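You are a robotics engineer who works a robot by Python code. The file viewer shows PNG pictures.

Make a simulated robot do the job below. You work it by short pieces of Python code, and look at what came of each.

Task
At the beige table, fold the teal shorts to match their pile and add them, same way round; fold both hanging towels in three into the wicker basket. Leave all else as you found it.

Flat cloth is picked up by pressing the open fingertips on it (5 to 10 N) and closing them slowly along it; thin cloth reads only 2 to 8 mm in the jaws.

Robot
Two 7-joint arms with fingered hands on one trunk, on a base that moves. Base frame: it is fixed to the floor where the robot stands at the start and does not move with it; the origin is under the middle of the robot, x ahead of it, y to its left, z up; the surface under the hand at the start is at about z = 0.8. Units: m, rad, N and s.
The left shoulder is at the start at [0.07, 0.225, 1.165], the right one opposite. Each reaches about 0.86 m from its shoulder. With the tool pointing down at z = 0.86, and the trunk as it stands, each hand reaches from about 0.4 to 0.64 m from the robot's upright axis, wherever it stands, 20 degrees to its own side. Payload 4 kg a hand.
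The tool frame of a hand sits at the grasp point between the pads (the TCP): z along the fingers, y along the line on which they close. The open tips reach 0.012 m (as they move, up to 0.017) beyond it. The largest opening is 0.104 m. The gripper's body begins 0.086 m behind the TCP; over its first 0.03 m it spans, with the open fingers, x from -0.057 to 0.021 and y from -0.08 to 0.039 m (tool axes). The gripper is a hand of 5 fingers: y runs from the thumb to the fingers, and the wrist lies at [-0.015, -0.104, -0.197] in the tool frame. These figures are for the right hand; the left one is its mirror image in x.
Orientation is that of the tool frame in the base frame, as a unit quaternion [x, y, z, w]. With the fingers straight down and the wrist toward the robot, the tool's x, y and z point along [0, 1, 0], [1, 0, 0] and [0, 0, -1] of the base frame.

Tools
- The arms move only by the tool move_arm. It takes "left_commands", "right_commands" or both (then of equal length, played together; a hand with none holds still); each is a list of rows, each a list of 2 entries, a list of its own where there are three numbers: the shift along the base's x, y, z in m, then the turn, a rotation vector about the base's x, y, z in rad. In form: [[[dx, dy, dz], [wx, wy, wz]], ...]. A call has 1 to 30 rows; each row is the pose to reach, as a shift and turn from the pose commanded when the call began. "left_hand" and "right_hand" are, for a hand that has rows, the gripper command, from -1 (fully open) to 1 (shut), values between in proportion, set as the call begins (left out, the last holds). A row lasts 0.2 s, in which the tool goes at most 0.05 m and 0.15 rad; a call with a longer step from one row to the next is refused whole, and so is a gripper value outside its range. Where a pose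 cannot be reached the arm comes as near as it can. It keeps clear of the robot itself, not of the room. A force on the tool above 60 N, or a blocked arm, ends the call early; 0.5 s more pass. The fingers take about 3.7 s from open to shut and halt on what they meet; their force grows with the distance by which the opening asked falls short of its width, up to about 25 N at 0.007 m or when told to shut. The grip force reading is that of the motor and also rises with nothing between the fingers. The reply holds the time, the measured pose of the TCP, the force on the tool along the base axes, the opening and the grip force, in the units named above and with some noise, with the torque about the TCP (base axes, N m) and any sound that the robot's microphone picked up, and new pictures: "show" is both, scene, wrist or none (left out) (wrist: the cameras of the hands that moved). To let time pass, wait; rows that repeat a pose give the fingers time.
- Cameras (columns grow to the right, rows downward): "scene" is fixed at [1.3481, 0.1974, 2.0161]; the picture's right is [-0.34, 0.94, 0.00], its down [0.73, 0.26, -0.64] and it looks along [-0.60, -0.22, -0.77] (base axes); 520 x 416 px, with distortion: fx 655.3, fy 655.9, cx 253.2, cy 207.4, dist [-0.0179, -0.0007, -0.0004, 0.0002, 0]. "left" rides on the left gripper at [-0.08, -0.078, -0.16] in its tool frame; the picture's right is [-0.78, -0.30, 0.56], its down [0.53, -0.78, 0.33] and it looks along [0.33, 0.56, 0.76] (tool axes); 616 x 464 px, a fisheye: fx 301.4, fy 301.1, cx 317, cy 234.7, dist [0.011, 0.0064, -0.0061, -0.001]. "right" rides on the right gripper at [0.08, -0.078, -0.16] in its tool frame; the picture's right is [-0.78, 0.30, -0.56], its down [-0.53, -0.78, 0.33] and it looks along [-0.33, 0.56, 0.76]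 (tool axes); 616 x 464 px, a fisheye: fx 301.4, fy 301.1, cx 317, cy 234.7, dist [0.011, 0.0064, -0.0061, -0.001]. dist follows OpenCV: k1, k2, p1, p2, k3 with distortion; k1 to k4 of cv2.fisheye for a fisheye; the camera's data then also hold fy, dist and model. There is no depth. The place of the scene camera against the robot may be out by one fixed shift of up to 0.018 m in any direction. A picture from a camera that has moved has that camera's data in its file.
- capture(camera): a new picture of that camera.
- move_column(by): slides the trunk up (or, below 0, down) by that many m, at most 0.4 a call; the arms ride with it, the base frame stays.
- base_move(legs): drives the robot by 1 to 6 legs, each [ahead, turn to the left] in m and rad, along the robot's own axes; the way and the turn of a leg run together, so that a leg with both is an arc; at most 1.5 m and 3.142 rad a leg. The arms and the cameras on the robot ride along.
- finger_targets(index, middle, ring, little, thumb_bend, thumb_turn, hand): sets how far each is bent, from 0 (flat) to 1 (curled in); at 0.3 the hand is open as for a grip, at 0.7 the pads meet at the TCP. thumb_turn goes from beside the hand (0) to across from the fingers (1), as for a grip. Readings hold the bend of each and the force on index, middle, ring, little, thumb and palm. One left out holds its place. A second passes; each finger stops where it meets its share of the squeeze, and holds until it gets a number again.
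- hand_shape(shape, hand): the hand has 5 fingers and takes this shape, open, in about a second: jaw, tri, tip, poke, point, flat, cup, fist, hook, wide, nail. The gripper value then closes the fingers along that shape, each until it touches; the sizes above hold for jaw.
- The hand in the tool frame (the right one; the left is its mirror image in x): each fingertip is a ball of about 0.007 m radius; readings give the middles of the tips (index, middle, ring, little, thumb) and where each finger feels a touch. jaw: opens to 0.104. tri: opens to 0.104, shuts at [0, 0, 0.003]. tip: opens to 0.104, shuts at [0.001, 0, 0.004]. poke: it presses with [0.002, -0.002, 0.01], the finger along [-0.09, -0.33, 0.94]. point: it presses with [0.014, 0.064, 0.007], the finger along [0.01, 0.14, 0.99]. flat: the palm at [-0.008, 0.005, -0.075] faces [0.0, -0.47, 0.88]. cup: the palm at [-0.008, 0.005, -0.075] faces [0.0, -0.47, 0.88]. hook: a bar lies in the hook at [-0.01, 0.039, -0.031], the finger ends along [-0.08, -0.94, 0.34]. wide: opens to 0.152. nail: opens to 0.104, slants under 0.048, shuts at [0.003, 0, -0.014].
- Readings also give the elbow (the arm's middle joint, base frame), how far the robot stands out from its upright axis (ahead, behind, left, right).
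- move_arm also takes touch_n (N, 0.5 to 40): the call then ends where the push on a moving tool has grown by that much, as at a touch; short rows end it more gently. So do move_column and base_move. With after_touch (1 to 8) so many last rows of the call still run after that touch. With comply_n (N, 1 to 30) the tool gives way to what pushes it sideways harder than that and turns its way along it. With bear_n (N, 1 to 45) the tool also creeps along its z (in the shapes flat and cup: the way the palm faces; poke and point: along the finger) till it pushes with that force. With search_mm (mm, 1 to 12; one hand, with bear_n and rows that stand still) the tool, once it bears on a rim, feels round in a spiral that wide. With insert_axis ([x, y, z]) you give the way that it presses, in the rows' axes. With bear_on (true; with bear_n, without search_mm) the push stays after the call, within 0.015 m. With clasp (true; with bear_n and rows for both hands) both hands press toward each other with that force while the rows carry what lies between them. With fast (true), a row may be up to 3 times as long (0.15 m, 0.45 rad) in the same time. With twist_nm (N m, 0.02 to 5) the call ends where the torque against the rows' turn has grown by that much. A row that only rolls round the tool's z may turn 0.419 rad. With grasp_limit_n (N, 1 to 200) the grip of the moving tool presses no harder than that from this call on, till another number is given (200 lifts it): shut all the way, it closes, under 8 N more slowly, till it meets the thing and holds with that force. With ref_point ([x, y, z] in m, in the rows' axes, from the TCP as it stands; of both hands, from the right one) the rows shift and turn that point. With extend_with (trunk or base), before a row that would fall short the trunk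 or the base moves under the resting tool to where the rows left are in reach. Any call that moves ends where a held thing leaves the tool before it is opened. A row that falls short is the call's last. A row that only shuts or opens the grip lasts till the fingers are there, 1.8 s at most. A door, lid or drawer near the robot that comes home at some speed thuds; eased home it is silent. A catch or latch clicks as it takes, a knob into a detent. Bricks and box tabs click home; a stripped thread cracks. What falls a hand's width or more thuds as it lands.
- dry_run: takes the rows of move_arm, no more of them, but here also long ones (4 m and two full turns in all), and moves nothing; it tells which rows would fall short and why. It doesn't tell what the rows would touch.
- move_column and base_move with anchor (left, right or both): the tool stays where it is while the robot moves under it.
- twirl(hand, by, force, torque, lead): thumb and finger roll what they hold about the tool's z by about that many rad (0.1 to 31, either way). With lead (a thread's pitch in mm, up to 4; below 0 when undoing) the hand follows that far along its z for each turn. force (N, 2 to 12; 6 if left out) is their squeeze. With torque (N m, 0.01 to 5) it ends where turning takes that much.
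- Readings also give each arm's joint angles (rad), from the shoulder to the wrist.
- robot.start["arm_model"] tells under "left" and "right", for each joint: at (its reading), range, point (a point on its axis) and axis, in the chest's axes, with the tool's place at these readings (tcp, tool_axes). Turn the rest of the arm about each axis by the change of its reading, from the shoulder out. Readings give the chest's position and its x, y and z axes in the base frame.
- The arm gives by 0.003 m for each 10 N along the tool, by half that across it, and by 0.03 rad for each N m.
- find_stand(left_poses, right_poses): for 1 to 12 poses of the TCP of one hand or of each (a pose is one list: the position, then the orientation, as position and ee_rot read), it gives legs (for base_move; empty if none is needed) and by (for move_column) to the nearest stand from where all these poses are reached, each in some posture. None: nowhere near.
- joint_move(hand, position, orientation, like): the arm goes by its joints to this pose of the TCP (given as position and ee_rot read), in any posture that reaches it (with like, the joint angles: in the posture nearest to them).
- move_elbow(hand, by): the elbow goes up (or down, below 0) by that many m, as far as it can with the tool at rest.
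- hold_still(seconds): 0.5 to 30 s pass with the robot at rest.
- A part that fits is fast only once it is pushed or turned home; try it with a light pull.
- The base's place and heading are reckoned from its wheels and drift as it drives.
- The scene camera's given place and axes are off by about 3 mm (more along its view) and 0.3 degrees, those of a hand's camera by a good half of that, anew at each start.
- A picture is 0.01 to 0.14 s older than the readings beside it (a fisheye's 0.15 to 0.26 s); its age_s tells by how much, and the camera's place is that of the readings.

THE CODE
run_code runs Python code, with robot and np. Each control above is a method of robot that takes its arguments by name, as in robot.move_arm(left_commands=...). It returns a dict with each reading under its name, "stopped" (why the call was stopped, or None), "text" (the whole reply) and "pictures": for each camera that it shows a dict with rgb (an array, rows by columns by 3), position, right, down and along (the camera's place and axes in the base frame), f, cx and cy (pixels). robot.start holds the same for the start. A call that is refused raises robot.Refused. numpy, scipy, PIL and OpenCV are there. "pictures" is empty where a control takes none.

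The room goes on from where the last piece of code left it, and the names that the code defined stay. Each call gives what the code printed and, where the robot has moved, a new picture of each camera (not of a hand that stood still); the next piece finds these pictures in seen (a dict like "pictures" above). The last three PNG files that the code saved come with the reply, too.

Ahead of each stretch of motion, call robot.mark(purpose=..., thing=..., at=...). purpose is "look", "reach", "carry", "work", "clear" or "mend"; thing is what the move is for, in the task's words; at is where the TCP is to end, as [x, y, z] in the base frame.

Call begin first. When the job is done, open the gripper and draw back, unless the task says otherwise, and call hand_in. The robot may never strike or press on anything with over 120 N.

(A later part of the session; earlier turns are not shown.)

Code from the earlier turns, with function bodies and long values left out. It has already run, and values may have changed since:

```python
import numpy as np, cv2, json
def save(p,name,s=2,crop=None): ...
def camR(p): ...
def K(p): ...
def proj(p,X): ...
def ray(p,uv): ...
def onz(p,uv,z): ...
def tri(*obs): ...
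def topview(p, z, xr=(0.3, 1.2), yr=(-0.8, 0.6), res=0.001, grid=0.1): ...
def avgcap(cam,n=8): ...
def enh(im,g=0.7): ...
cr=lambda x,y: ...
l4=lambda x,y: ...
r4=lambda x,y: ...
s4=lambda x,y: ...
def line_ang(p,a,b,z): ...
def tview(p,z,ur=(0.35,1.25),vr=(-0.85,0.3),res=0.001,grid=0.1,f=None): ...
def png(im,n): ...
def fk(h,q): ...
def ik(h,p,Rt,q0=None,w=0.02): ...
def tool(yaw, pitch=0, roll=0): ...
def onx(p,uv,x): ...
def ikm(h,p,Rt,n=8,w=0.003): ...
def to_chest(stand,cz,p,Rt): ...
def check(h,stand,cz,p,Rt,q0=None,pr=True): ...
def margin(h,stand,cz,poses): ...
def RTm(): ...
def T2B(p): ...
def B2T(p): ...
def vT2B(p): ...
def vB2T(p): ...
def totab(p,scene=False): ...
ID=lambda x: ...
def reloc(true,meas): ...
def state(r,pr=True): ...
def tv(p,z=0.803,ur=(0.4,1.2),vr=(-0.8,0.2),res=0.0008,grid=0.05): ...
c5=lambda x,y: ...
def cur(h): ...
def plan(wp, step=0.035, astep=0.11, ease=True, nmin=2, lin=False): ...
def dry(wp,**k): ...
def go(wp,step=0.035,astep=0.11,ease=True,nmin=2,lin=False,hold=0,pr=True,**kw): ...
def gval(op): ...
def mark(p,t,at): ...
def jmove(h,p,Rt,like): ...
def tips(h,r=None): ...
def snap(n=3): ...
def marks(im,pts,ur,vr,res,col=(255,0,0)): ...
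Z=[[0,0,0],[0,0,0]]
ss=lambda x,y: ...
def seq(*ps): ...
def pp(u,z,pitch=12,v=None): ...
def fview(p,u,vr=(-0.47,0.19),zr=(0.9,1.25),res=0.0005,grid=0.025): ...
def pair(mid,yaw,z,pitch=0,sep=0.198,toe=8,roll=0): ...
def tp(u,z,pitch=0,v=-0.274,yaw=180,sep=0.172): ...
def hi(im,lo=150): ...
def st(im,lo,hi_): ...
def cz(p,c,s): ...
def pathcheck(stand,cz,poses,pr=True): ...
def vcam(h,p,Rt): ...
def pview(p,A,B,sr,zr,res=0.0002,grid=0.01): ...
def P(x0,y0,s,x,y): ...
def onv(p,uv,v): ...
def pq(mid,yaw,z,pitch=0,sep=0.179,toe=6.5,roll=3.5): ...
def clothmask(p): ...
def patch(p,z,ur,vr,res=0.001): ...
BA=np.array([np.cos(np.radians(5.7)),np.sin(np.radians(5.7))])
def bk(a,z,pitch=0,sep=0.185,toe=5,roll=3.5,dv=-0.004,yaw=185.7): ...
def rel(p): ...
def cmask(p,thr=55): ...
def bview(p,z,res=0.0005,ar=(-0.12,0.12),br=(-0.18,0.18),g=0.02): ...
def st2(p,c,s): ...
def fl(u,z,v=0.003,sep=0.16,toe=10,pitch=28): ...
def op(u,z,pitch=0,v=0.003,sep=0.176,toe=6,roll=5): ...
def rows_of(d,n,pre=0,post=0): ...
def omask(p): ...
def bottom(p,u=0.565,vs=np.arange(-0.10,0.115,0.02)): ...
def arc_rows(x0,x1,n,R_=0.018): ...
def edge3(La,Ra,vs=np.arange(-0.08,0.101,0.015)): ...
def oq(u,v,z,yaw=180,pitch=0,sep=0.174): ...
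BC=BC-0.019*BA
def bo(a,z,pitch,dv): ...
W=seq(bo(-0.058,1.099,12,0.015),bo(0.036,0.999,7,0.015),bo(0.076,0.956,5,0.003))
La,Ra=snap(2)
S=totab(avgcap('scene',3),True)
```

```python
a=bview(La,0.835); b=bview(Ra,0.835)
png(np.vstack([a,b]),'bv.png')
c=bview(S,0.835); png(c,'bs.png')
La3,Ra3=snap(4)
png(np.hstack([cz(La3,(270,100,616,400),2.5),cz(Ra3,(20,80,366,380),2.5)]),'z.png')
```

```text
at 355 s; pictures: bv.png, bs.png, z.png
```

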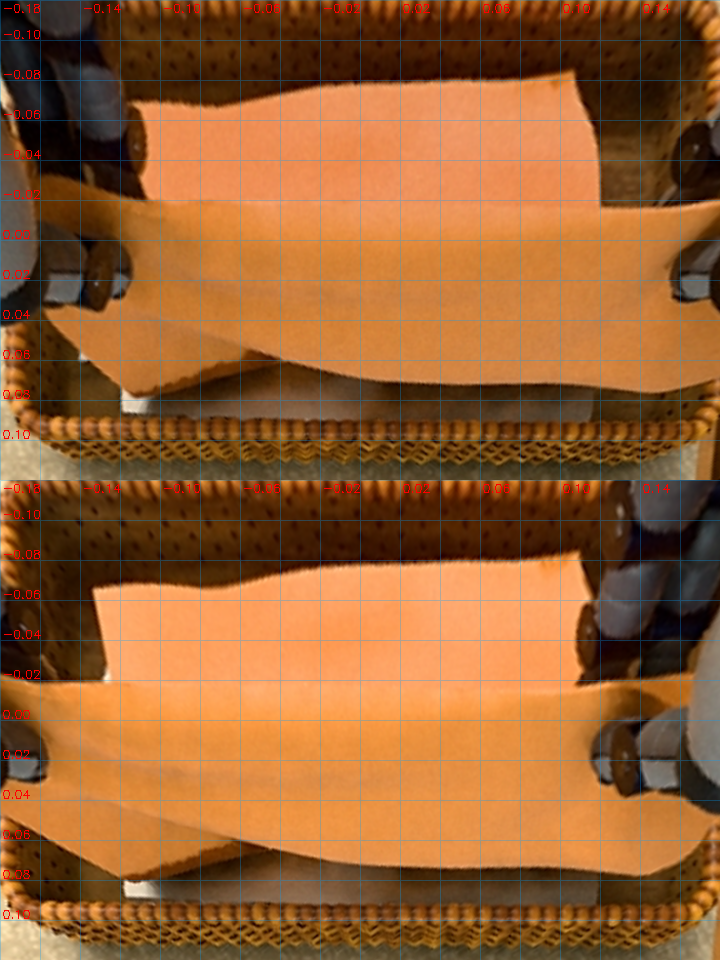

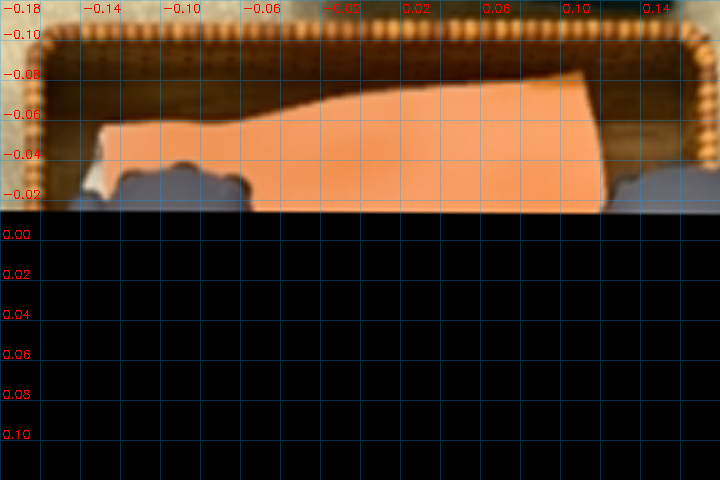

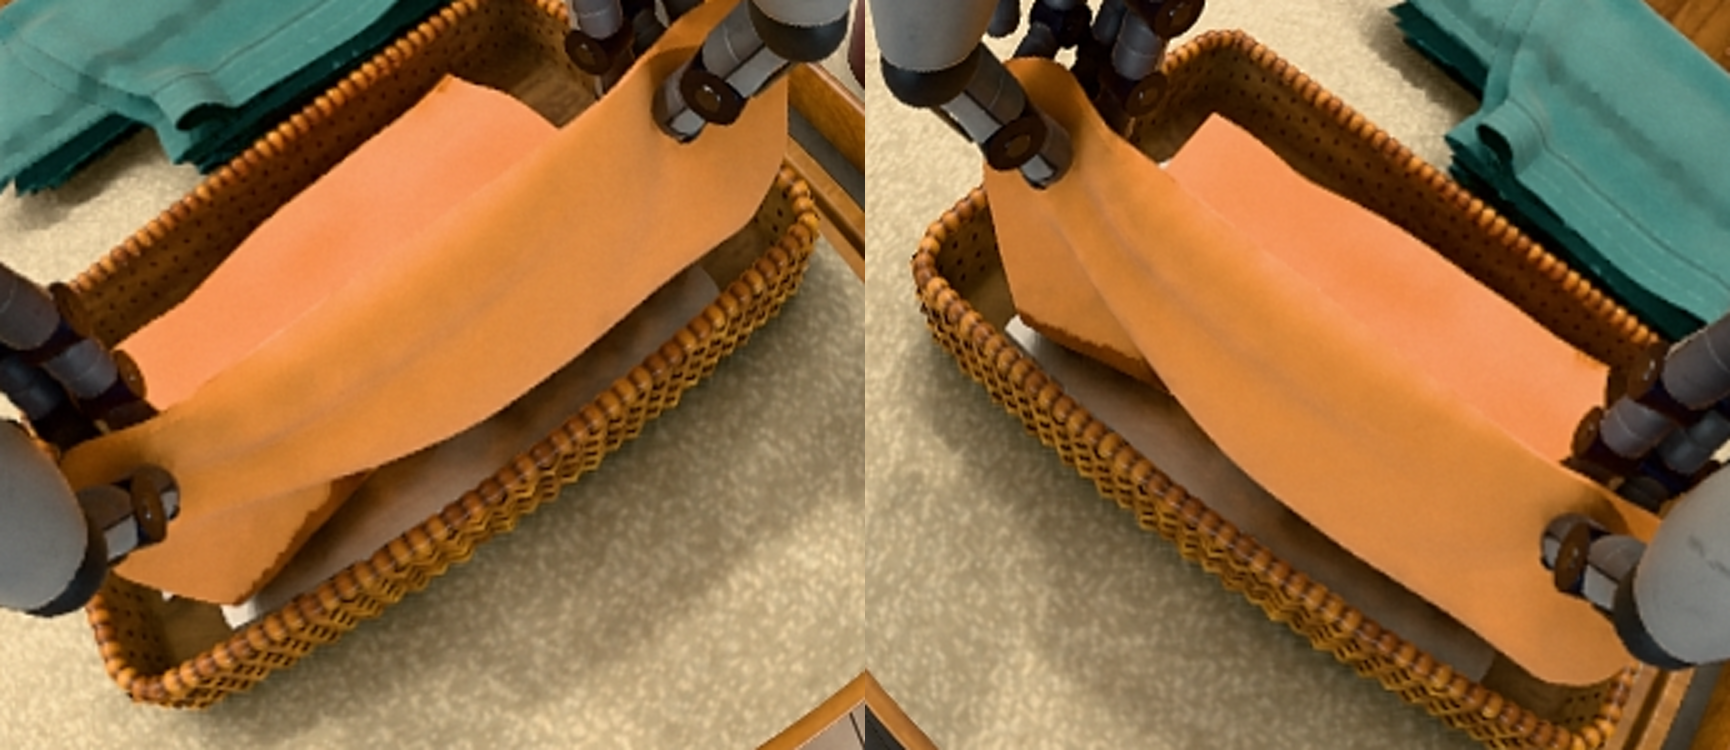

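```python
for h in ('left','right'): print(h,[rel(t) for t in tips(h)])
png(np.hstack([cz(La3,(270,240,420,390),5),cz(Ra3,(30,80,180,230),5)]),'z1.png')
png(np.hstack([cz(La3,(460,70,610,220),5),cz(Ra3,(240,230,390,380),5)]),'z2.png')
```

```text
left [array([ 0.066, -0.078,  0.953]), array([ 0.066, -0.095,  0.952]), array([ 0.068, -0.111,  0.956]), array([ 0.065, -0.128,  0.966]), array([ 0.083, -0.084,  0.955])]
right [array([0.066, 0.082, 0.953]), array([0.066, 0.1  , 0.953]), array([0.065, 0.117, 0.956]), array([0.069, 0.133, 0.966]), array([0.083, 0.088, 0.956])]
at 355 s; pictures: z1.png, z2.png
```

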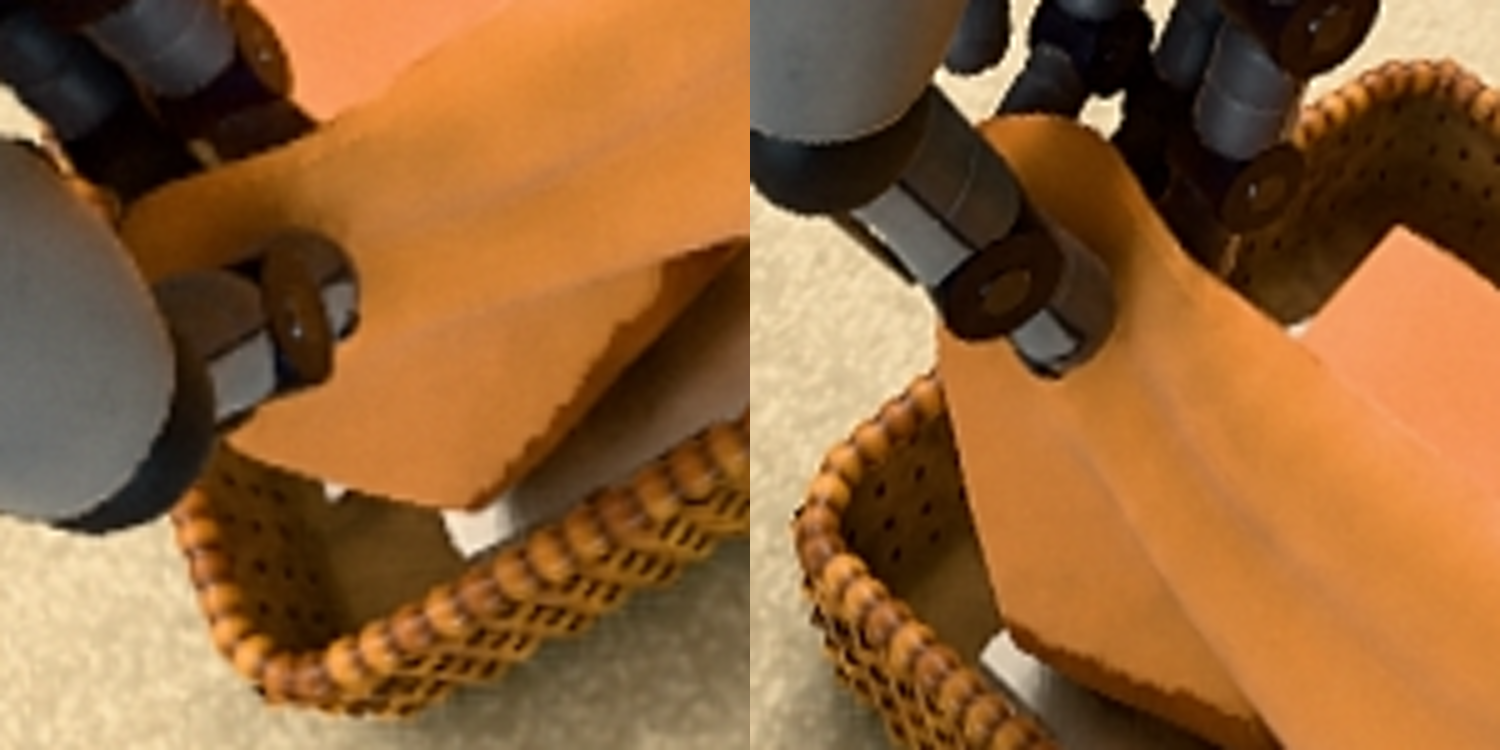

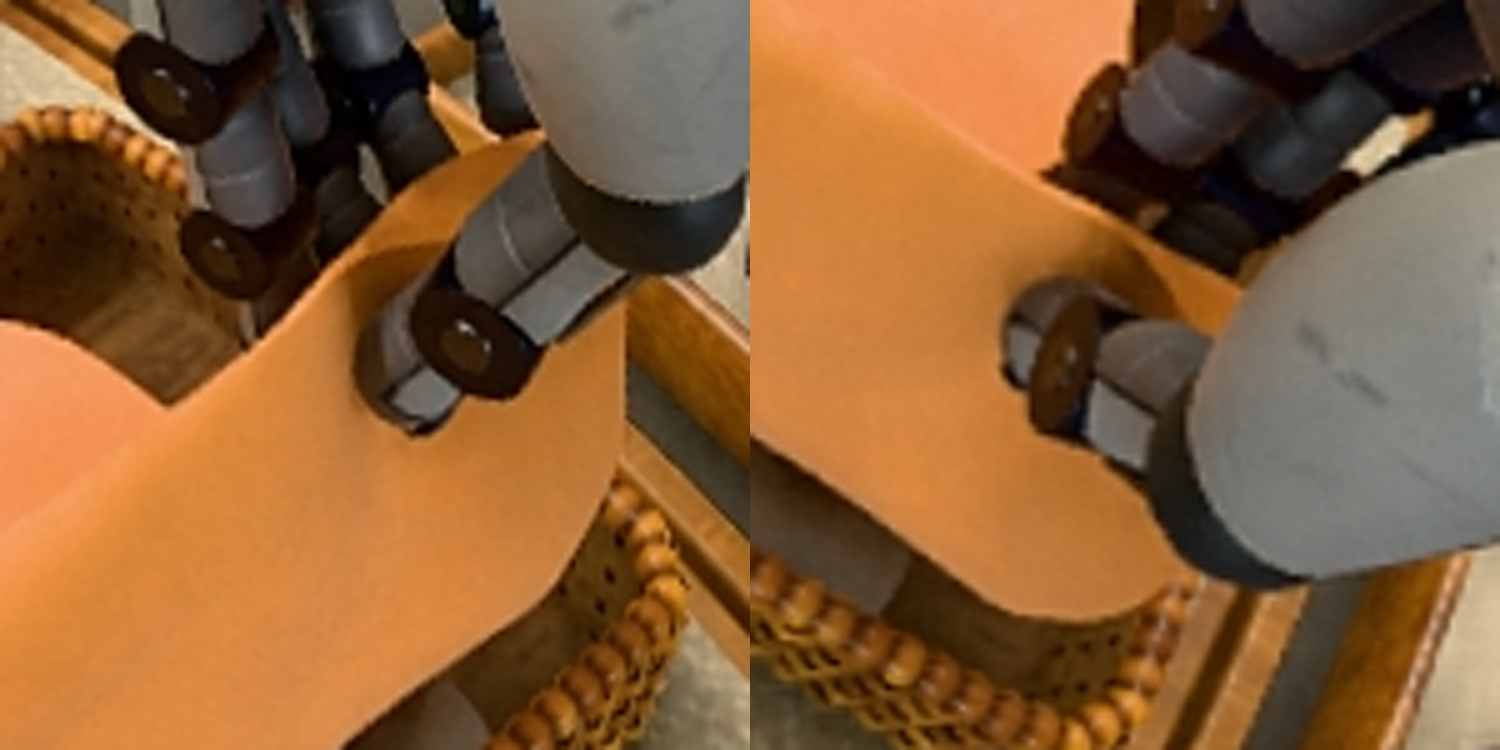

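```python
X,res=tri((La3,(365,342)),(Ra3,(81,206))); print('near-left bend',rel(X),res)
# end right corner
X,res=tri((La3,(270+447/2.5,100+73/2.5)),(Ra3,(20+(1607-865)/2.5,80+367/2.5))); print('end right',rel(X),res)
X,res=tri((S,(762/2,762/2)),(La3,(270+447/2.5,100+73/2.5))); print('end right (scene)',rel(X),res)
X,res=tri((S,(514/2,788/2)),(Ra3,(30+(1402-750)/5,80+226/5))); print('end left (scene)',rel(X),res)
for z in (0.96,0.97,0.98):
    print(z,'apex left',rel(onz(Ra3,(30+(990-750)/5,80+120/5),z)),rel(onz(La3,(270+125/5,240+225/5),z)),'apex right',rel(onz(La3,(460+540/5,70+130/5),z)))
for z in (0.87,0.89,0.91):
    print(z,'right bulge',rel(onz(La3,(460+555/5,70+585/5),z)),rel(onz(Ra3,(240+(1170-750)/5,230+590/5),z)))
```

```text
near-left bend [ 0.087 -0.105  0.857] [0.001 0.001]
end right [-0.094  0.112  0.824] [0. 0.]
end right (scene) [-0.083  0.109  0.835] [0.002 0.002]
end left (scene) [-0.054 -0.126  0.845] [0.003 0.003]
0.96 apex left [ 0.071 -0.117  0.96 ] [ 0.062 -0.101  0.96 ] apex right [0.071 0.133 0.96 ]
0.97 apex left [ 0.078 -0.107  0.97 ] [ 0.069 -0.096  0.97 ] apex right [0.078 0.122 0.97 ]
0.98 apex left [ 0.085 -0.097  0.98 ] [ 0.076 -0.091  0.98 ] apex right [0.084 0.112 0.98 ]
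0.87 right bulge [0.089 0.129 0.87 ] [0.07  0.158 0.87 ]
0.89 right bulge [0.095 0.116 0.89 ] [0.079 0.148 0.89 ]
0.91 right bulge [0.102 0.103 0.91 ] [0.087 0.138 0.91 ]
at 355 s; pictures: none, as the robot has not moved
```

```python
def bo2(a,z,pitch,dv,dy): return bk(a,z,pitch,sep=0.176,toe=5.5,roll=4.5,dv=dv,yaw=185.7+dy)
W=seq(bo2(0.052,0.956,3,-0.003,1),bo2(0.024,0.938,0,-0.008,2.5),bo2(-0.008,0.900,-4,-0.012,4.5))
print(dry(W))
r=go(W,step=0.010,lin=True)
La,Ra=snap(3)
png(np.hstack([cz(La,(270,70,616,400),2.5),cz(Ra,(20,70,366,400),2.5)]),'z.png')
png(np.vstack([bview(La,0.845),bview(Ra,0.845)]),'bv.png')
S=totab(avgcap('scene',3),True); png(cz(S,(200,300,460,416),4),'s.png')
```

```text
4 rows: every row is in reach
None
base [  1.457  -0.285 171.622] chest z 1.245 stopped None t 357.9
  left [ 0.911 -0.154  0.9  ] F [-1.   2.8  0.2] gap 0.0075 gf 14.7 ff [0.0, 0.1, 0.0, 0.0, 0.0, 0.1] q [ 1.5   0.1  -1.93  1.49  0.9  -1.24  1.88] elb [ 1.03 -0.47  1.22]
  right [0.879 0.019 0.9  ] F [ 1.3 -1.  -0.1] gap 0.0041 gf 14.9 ff [0.0, 0.1, 0.1, 0.0, 0.1, 0.0] q [ 1.02  0.79 -1.18  1.48  1.14 -0.95  0.25] elb [1.24 0.2  1.12]
at 358 s; pictures: scene, right, left, z.png, bv.png, s.png
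```

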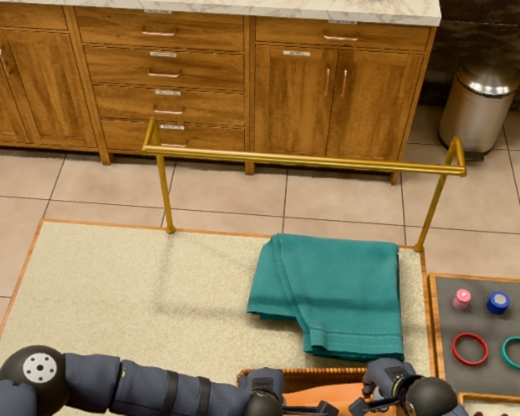

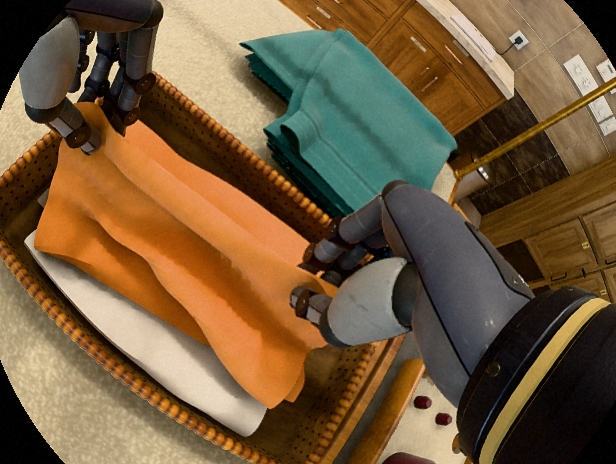

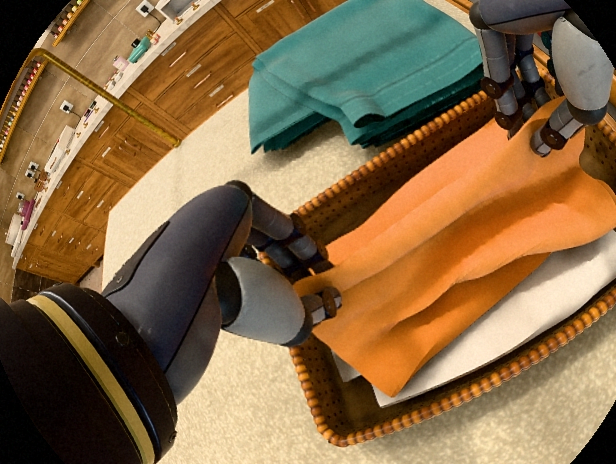

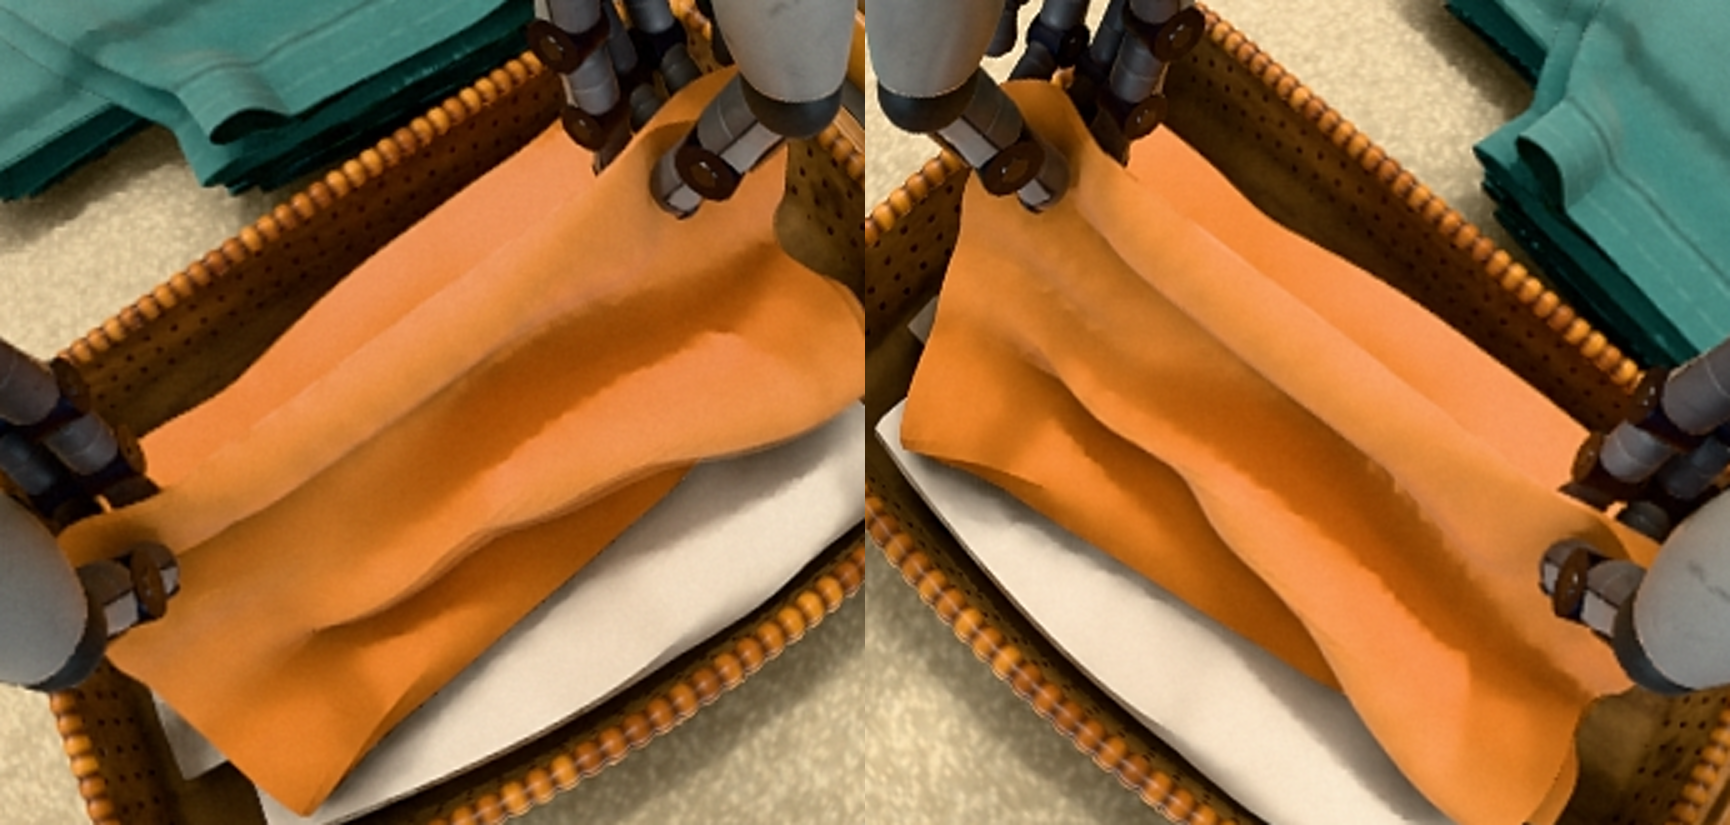

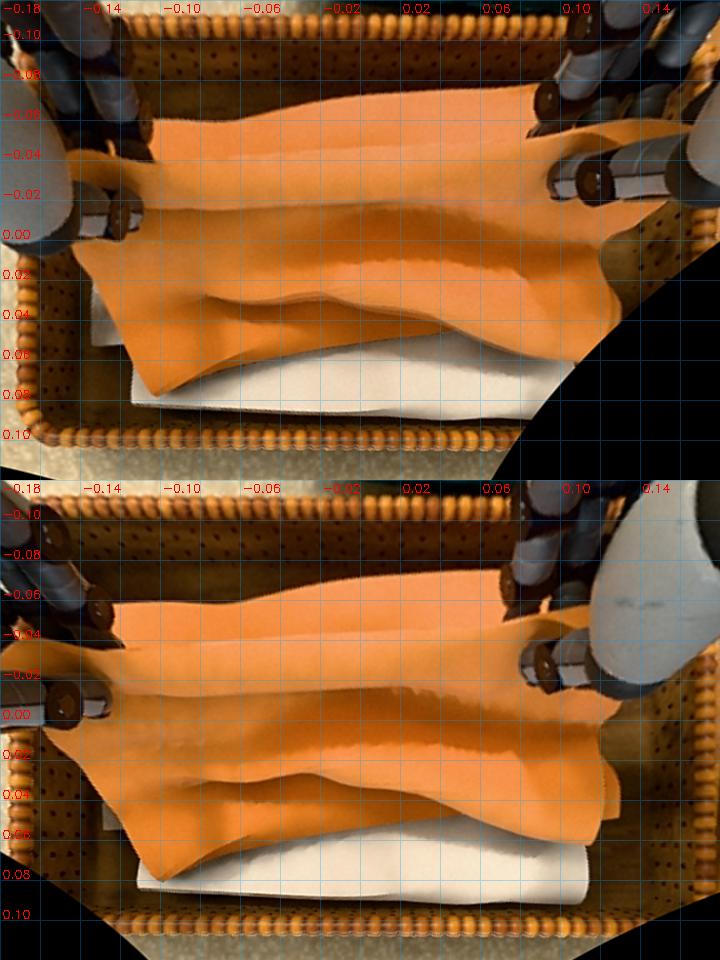

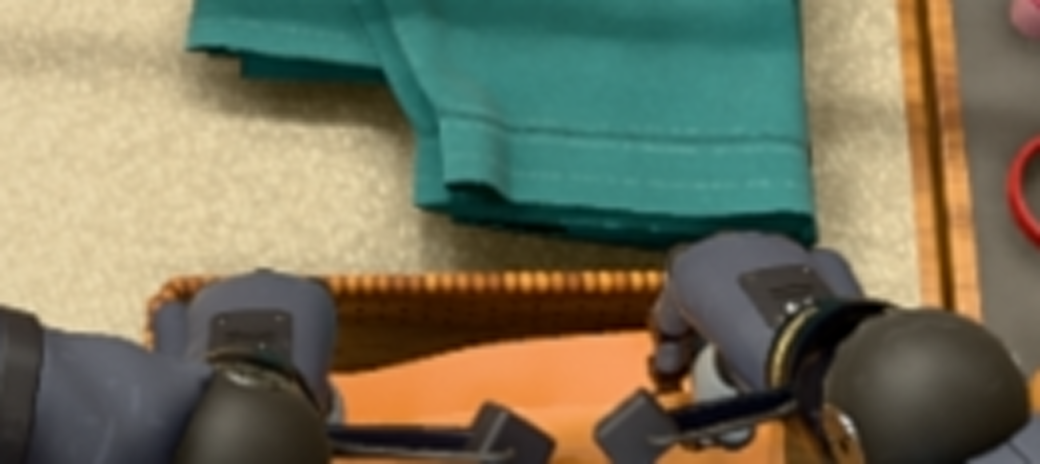

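```python
La,Ra=snap(5)
print(rel(La['position']),rel(Ra['position']))
ims=[]
for z in (0.835,0.86,0.88):
    a=bview(La,z,res=0.0006,ar=(-0.10,0.10),br=(-0.16,0.16)); b=bview(Ra,z,res=0.0006,ar=(-0.10,0.10),br=(-0.16,0.16))
    ims.append(np.hstack([a,b]))
png(np.vstack(ims),'bv.png')
png(cz(Ra,(170,250,370,450),5),'zr.png')
png(cz(La,(290,250,490,450),5),'zl.png')
X,res=tri((La,(395,395)),(Ra,(35,249))); print('near-left corner',rel(X),res)
```

```text
[ 0.065 -0.034  1.07 ] [0.062 0.02  1.072]
near-left corner [ 0.08  -0.102  0.84 ] [0.002 0.002]
at 358 s; pictures: bv.png, zr.png, zl.png
```

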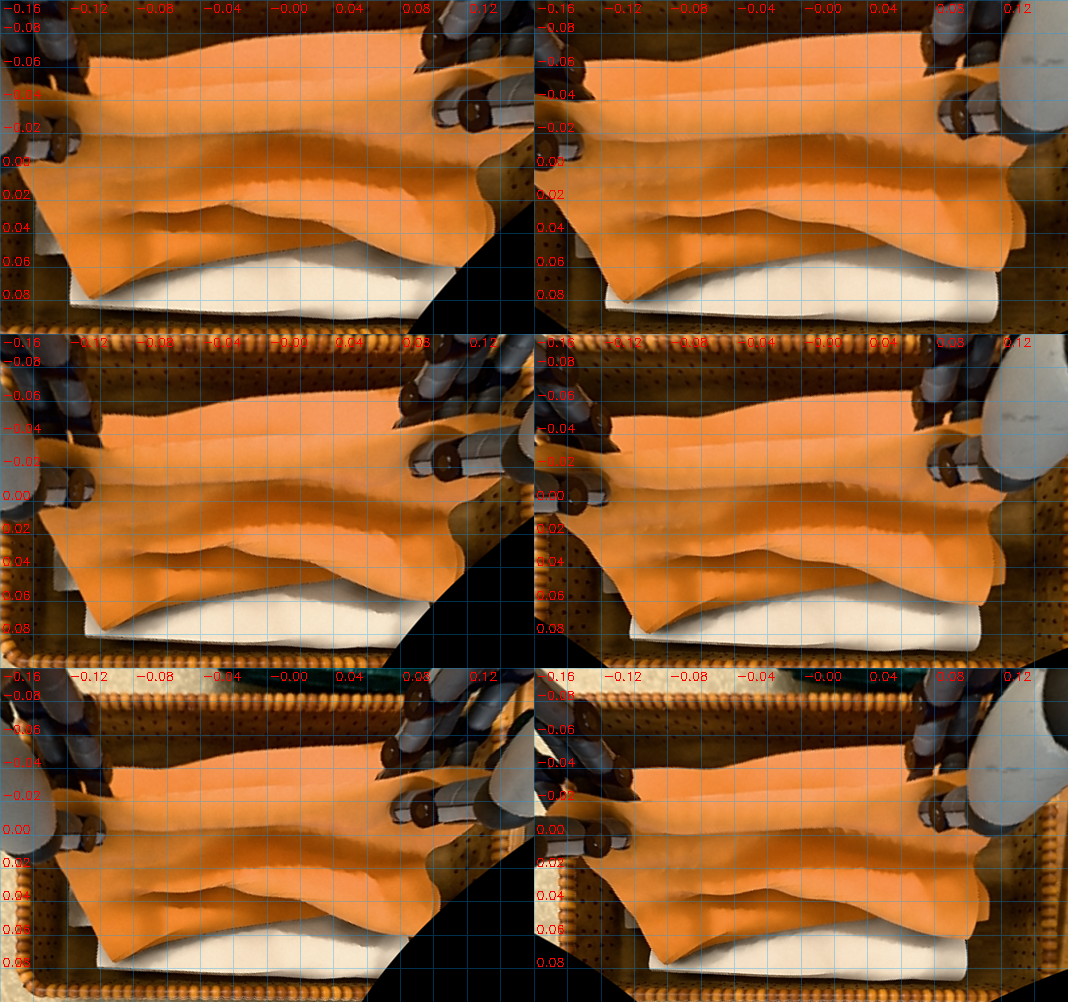

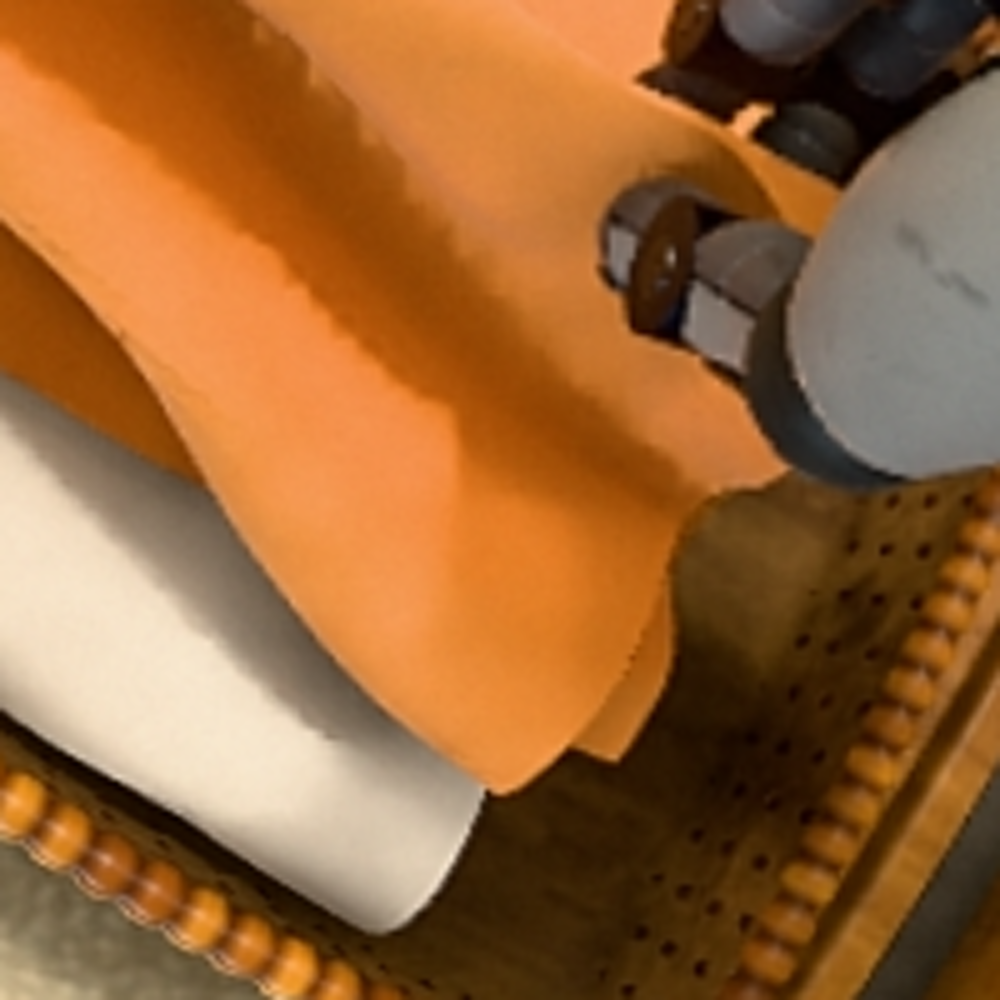

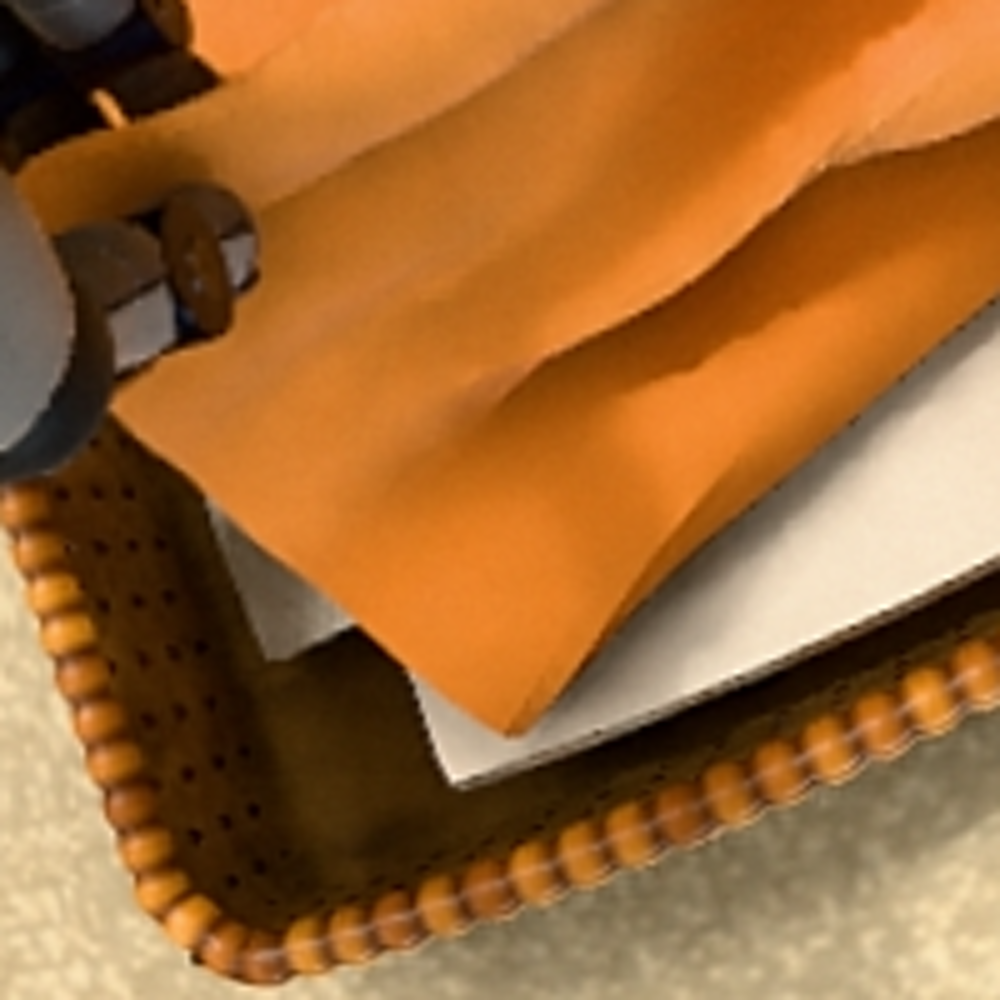

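```python
import linecache
ks=[k for k in linecache.cache if not k.startswith('/')]
print(len(ks),ks[-3:])
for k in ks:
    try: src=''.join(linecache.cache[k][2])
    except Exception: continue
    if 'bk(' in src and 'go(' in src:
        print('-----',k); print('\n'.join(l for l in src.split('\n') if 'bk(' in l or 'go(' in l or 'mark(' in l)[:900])
p,Rm=cur('right')
for a_,b_ in (((503,119),(308,256)),((492,87),(327,231))):
    X,res=tri((La,a_),(Ra,b_)); print('knuckle tool',np.round(Rm.T@(X-p),3),rel(X),res)
```

```text
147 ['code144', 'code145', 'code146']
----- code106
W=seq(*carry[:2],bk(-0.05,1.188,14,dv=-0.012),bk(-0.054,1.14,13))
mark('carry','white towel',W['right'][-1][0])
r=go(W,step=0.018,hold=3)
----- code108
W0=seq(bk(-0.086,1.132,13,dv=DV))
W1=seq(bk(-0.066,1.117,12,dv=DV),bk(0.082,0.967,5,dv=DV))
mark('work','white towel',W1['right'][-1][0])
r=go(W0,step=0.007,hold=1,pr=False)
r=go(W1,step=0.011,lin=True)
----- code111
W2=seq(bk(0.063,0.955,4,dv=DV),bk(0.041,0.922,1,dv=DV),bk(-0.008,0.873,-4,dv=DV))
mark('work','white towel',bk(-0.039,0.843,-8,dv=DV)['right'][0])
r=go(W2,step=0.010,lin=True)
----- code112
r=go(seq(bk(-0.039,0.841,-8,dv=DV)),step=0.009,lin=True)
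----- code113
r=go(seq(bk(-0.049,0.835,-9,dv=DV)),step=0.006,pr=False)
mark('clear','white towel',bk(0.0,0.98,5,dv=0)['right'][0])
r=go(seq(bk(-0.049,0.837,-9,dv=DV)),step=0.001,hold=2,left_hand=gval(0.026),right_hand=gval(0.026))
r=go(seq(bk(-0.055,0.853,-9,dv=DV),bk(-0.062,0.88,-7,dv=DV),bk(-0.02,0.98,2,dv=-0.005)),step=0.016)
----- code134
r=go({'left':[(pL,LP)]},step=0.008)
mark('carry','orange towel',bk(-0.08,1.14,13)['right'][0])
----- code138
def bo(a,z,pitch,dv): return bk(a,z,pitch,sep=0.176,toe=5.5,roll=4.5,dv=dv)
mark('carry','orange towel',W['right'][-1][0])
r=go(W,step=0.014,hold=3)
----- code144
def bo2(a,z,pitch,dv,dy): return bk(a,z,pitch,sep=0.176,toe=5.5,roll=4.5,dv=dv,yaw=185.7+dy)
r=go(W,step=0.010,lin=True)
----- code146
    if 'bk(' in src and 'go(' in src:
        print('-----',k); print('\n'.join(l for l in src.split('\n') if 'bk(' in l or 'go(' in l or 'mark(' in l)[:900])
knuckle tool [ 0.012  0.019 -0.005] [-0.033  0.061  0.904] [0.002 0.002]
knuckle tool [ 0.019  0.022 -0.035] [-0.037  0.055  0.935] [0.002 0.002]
at 358 s; pictures: none, as the robot has not moved
```

```python
def bo3(a,z,pitch,dv,dy,dz):
    P=bk(a,z,pitch,sep=0.176,toe=5.5,roll=4.5,dv=dv,yaw=185.7+dy)
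    return {'right':(P['right'][0]+Z*dz/2,P['right'][1]),'left':(P['left'][0]-Z*dz/2,P['left'][1])}
print(Z)
W=seq(bo3(0.006,0.955,0,-0.005,6.5,0.008),bo3(0.036,0.996,6,0.0,6.5,0.013),bo3(0.082,0.952,5,0.005,6.5,0.013))
print(dry(W))
mark('mend','orange towel',W['right'][-1][0])
r=go(W,step=0.011,lin=True)
La,Ra=snap(3)
png(np.hstack([cz(La,(270,70,616,400),2.5),cz(Ra,(20,70,366,400),2.5)]),'z.png')
png(np.vstack([bview(La,0.835),bview(Ra,0.835)]),'bv.png')
S=totab(avgcap('scene',3),True); png(cz(S,(200,300,460,416),4),'s.png')
```

```text
[[0, 0, 0], [0, 0, 0]]
Traceback (most recent call last):
  File "code147", line 5, in <module>
    W=seq(bo3(0.006,0.955,0,-0.005,6.5,0.008),bo3(0.036,0.996,6,0.0,6.5,0.013),bo3(0.082,0.952,5,0.005,6.5,0.013))
          ~~~^^^^^^^^^^^^^^^^^^^^^^^^^^^^^^^^
  File "code147", line 3, in bo3
    return {'right':(P['right'][0]+Z*dz/2,P['right'][1]),'left':(P['left'][0]-Z*dz/2,P['left'][1])}
                                   ~^~~
TypeError: can't multiply sequence by non-int of type 'float'
at 358 s; pictures: none, as the robot has not moved
```

```python
UZ=np.array([0,0,1.0])
def bo3(a,z,pitch,dv,dy,dz):
    P=bk(a,z,pitch,sep=0.176,toe=5.5,roll=4.5,dv=dv,yaw=185.7+dy)
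    return {'right':(P['right'][0]+UZ*dz/2,P['right'][1]),'left':(P['left'][0]-UZ*dz/2,P['left'][1])}
W=seq(bo3(0.006,0.955,0,-0.005,6.5,0.008),bo3(0.036,0.996,6,0.0,6.5,0.013),bo3(0.082,0.952,5,0.005,6.5,0.013))
print([(rel(l[0]),rel(r_[0])) for l,r_ in zip(W['left'],W['right'])])
print(dry(W))
mark('mend','orange towel',W['right'][-1][0])
r=go(W,step=0.011,lin=True)
La,Ra=snap(3)
png(np.hstack([cz(La,(270,70,616,400),2.5),cz(Ra,(20,70,366,400),2.5)]),'z.png')
png(np.vstack([bview(La,0.835),bview(Ra,0.835)]),'bv.png')
S=totab(avgcap('scene',3),True); png(cz(S,(200,300,460,416),4),'s.png')
```

```text
[(array([ 0.016, -0.092,  0.951]), array([-0.004,  0.082,  0.959])), (array([ 0.046, -0.087,  0.99 ]), array([0.026, 0.087, 1.002])), (array([ 0.092, -0.082,  0.946]), array([0.072, 0.092, 0.958]))]
6 rows: every row is in reach
None
base [  1.457  -0.285 171.622] chest z 1.247 stopped None t 362.6
  left [ 1.002 -0.127  0.945] F [-2.6  1.7  0.7] gap 0.0071 gf 14.4 ff [0.1, 0.0, 0.0, 0.1, 0.0, 0.1] q [ 1.55 -0.03 -1.91  1.76  0.82 -1.58  2.21] elb [ 1.03 -0.42  1.23]
  right [0.965 0.045 0.959] F [-0.6 -1.4  0.2] gap 0.0041 gf 14.7 ff [0.1, 0.0, 0.0, 0.0, 0.0, 0.0] q [ 0.92  1.16 -1.1   1.92  1.15 -0.8   0.33] elb [1.34 0.26 1.16]
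at 363 s; pictures: scene, right, left, z.png, bv.png, s.png
```

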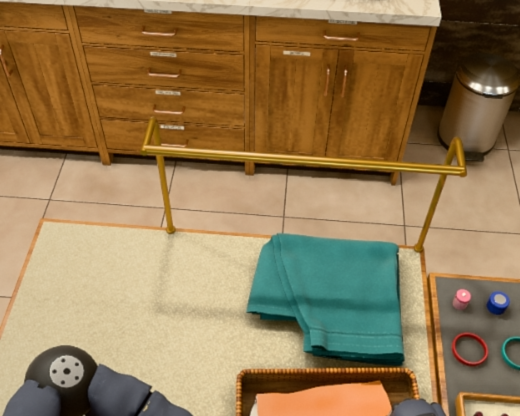

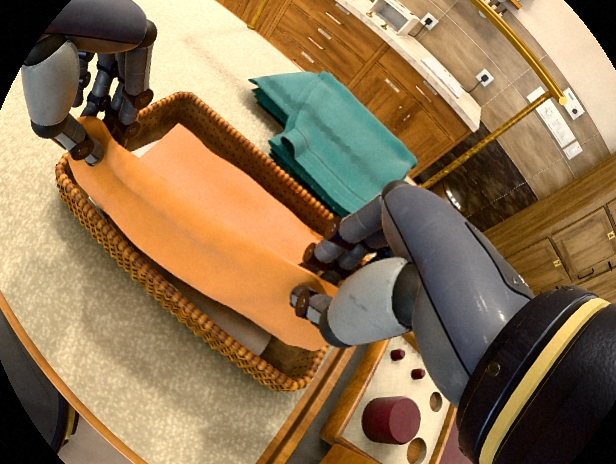

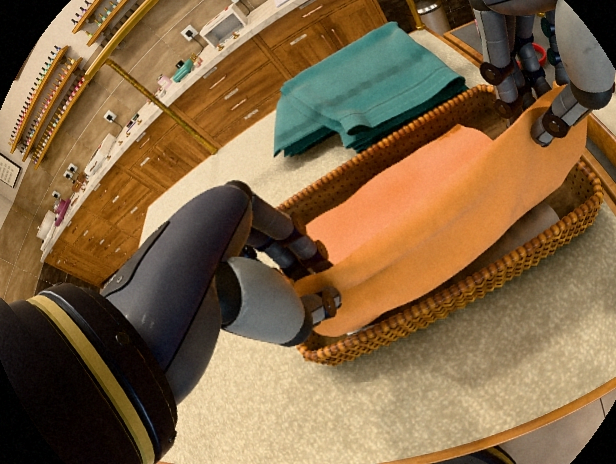

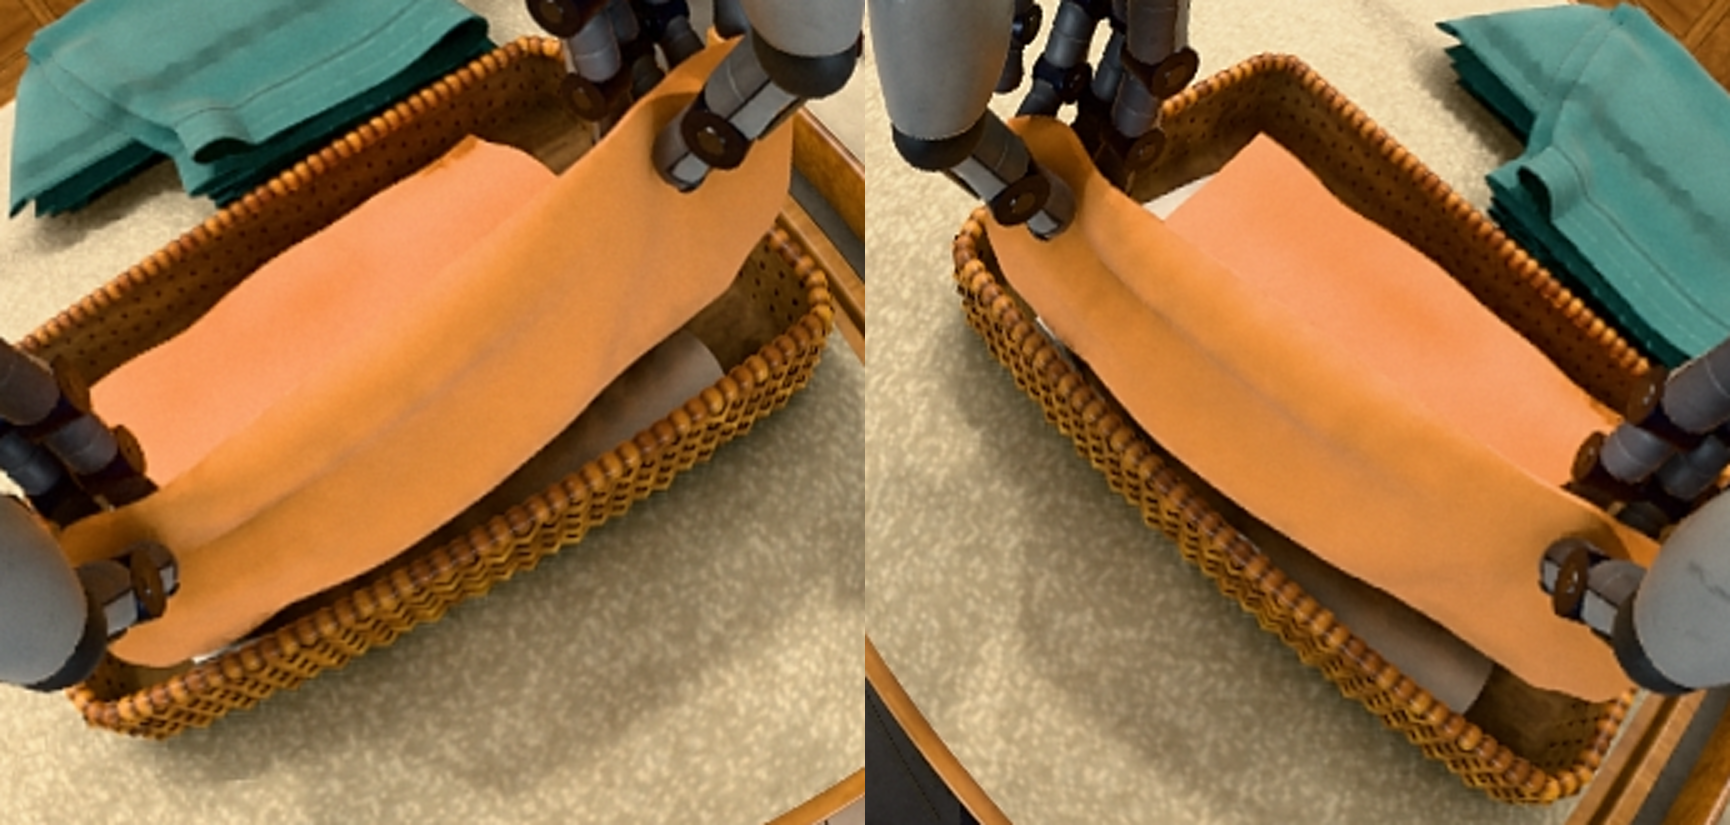

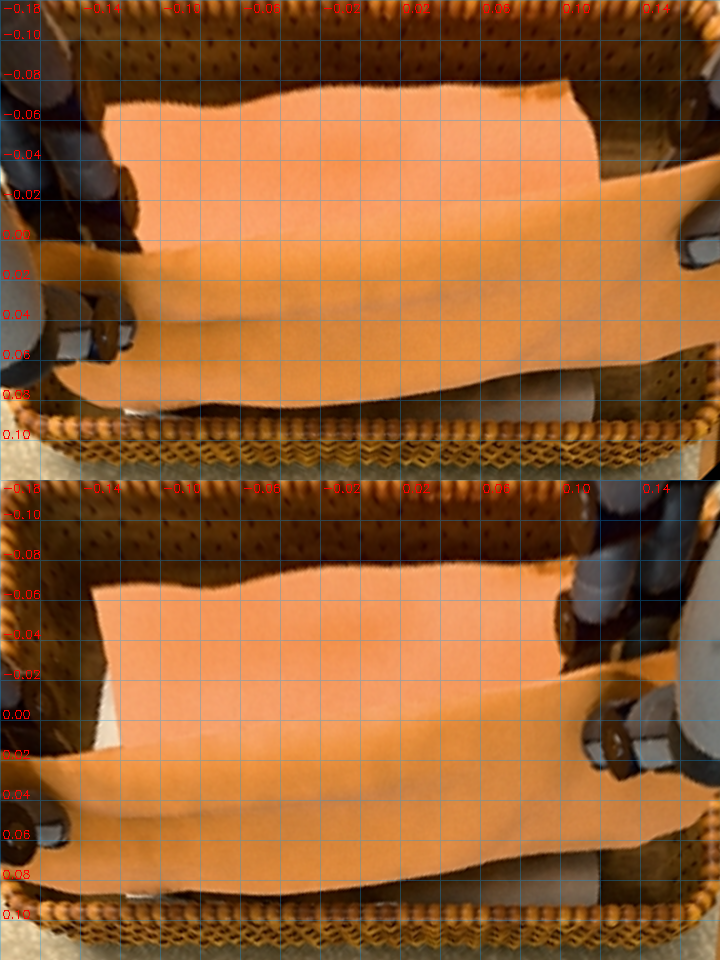

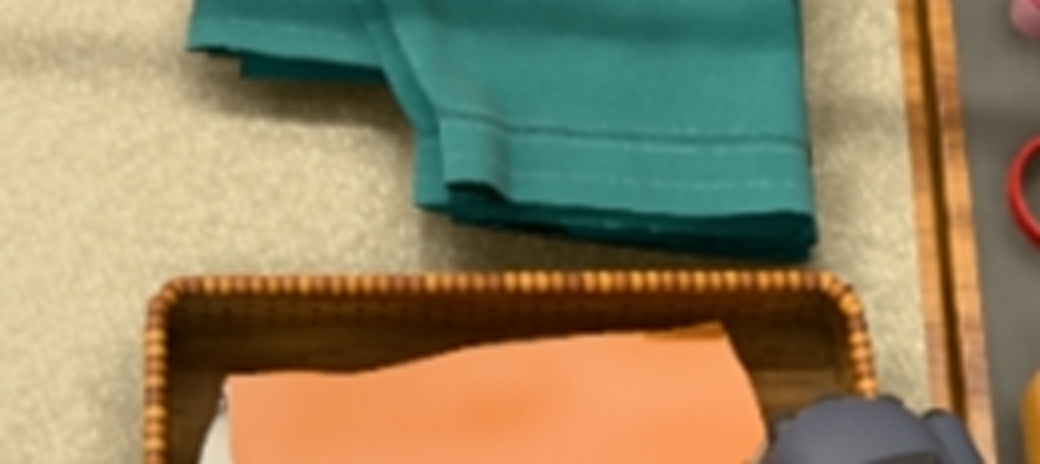

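```python
mark('work','orange towel',bo3(-0.045,0.86,-8,-0.008,8,0.004)['right'][0])
W=seq(bo3(0.067,0.937,4,0.003,6.5,0.013),bo3(0.040,0.907,1,0.0,7,0.011))
r=go(W,step=0.009,lin=True)
La,Ra=snap(3)
png(np.hstack([cz(La,(270,70,616,430),2.5),cz(Ra,(10,70,356,430),2.5)]),'z.png')
png(np.vstack([bview(La,0.845),bview(Ra,0.845)]),'bv.png')
```

```text
base [  1.457  -0.285 171.622] chest z 1.245 stopped None t 365.0
  left [ 0.961 -0.137  0.902] F [-1.6  3.4 -0.2] gap 0.0071 gf 15.1 ff [0.1, 0.0, 0.0, 0.0, 0.0, 0.0] q [ 1.49  0.02 -1.95  1.61  0.81 -1.42  2.11] elb [ 1.03 -0.44  1.21]
  right [0.922 0.035 0.913] F [ 1.9 -1.4 -0.5] gap 0.0041 gf 15.3 ff [0.0, 0.0, 0.1, 0.0, 0.0, 0.1] q [ 0.94  0.98 -1.14  1.69  1.15 -0.84  0.25] elb [1.3  0.23 1.13]
at 365 s; pictures: scene, right, left, z.png, bv.png
```

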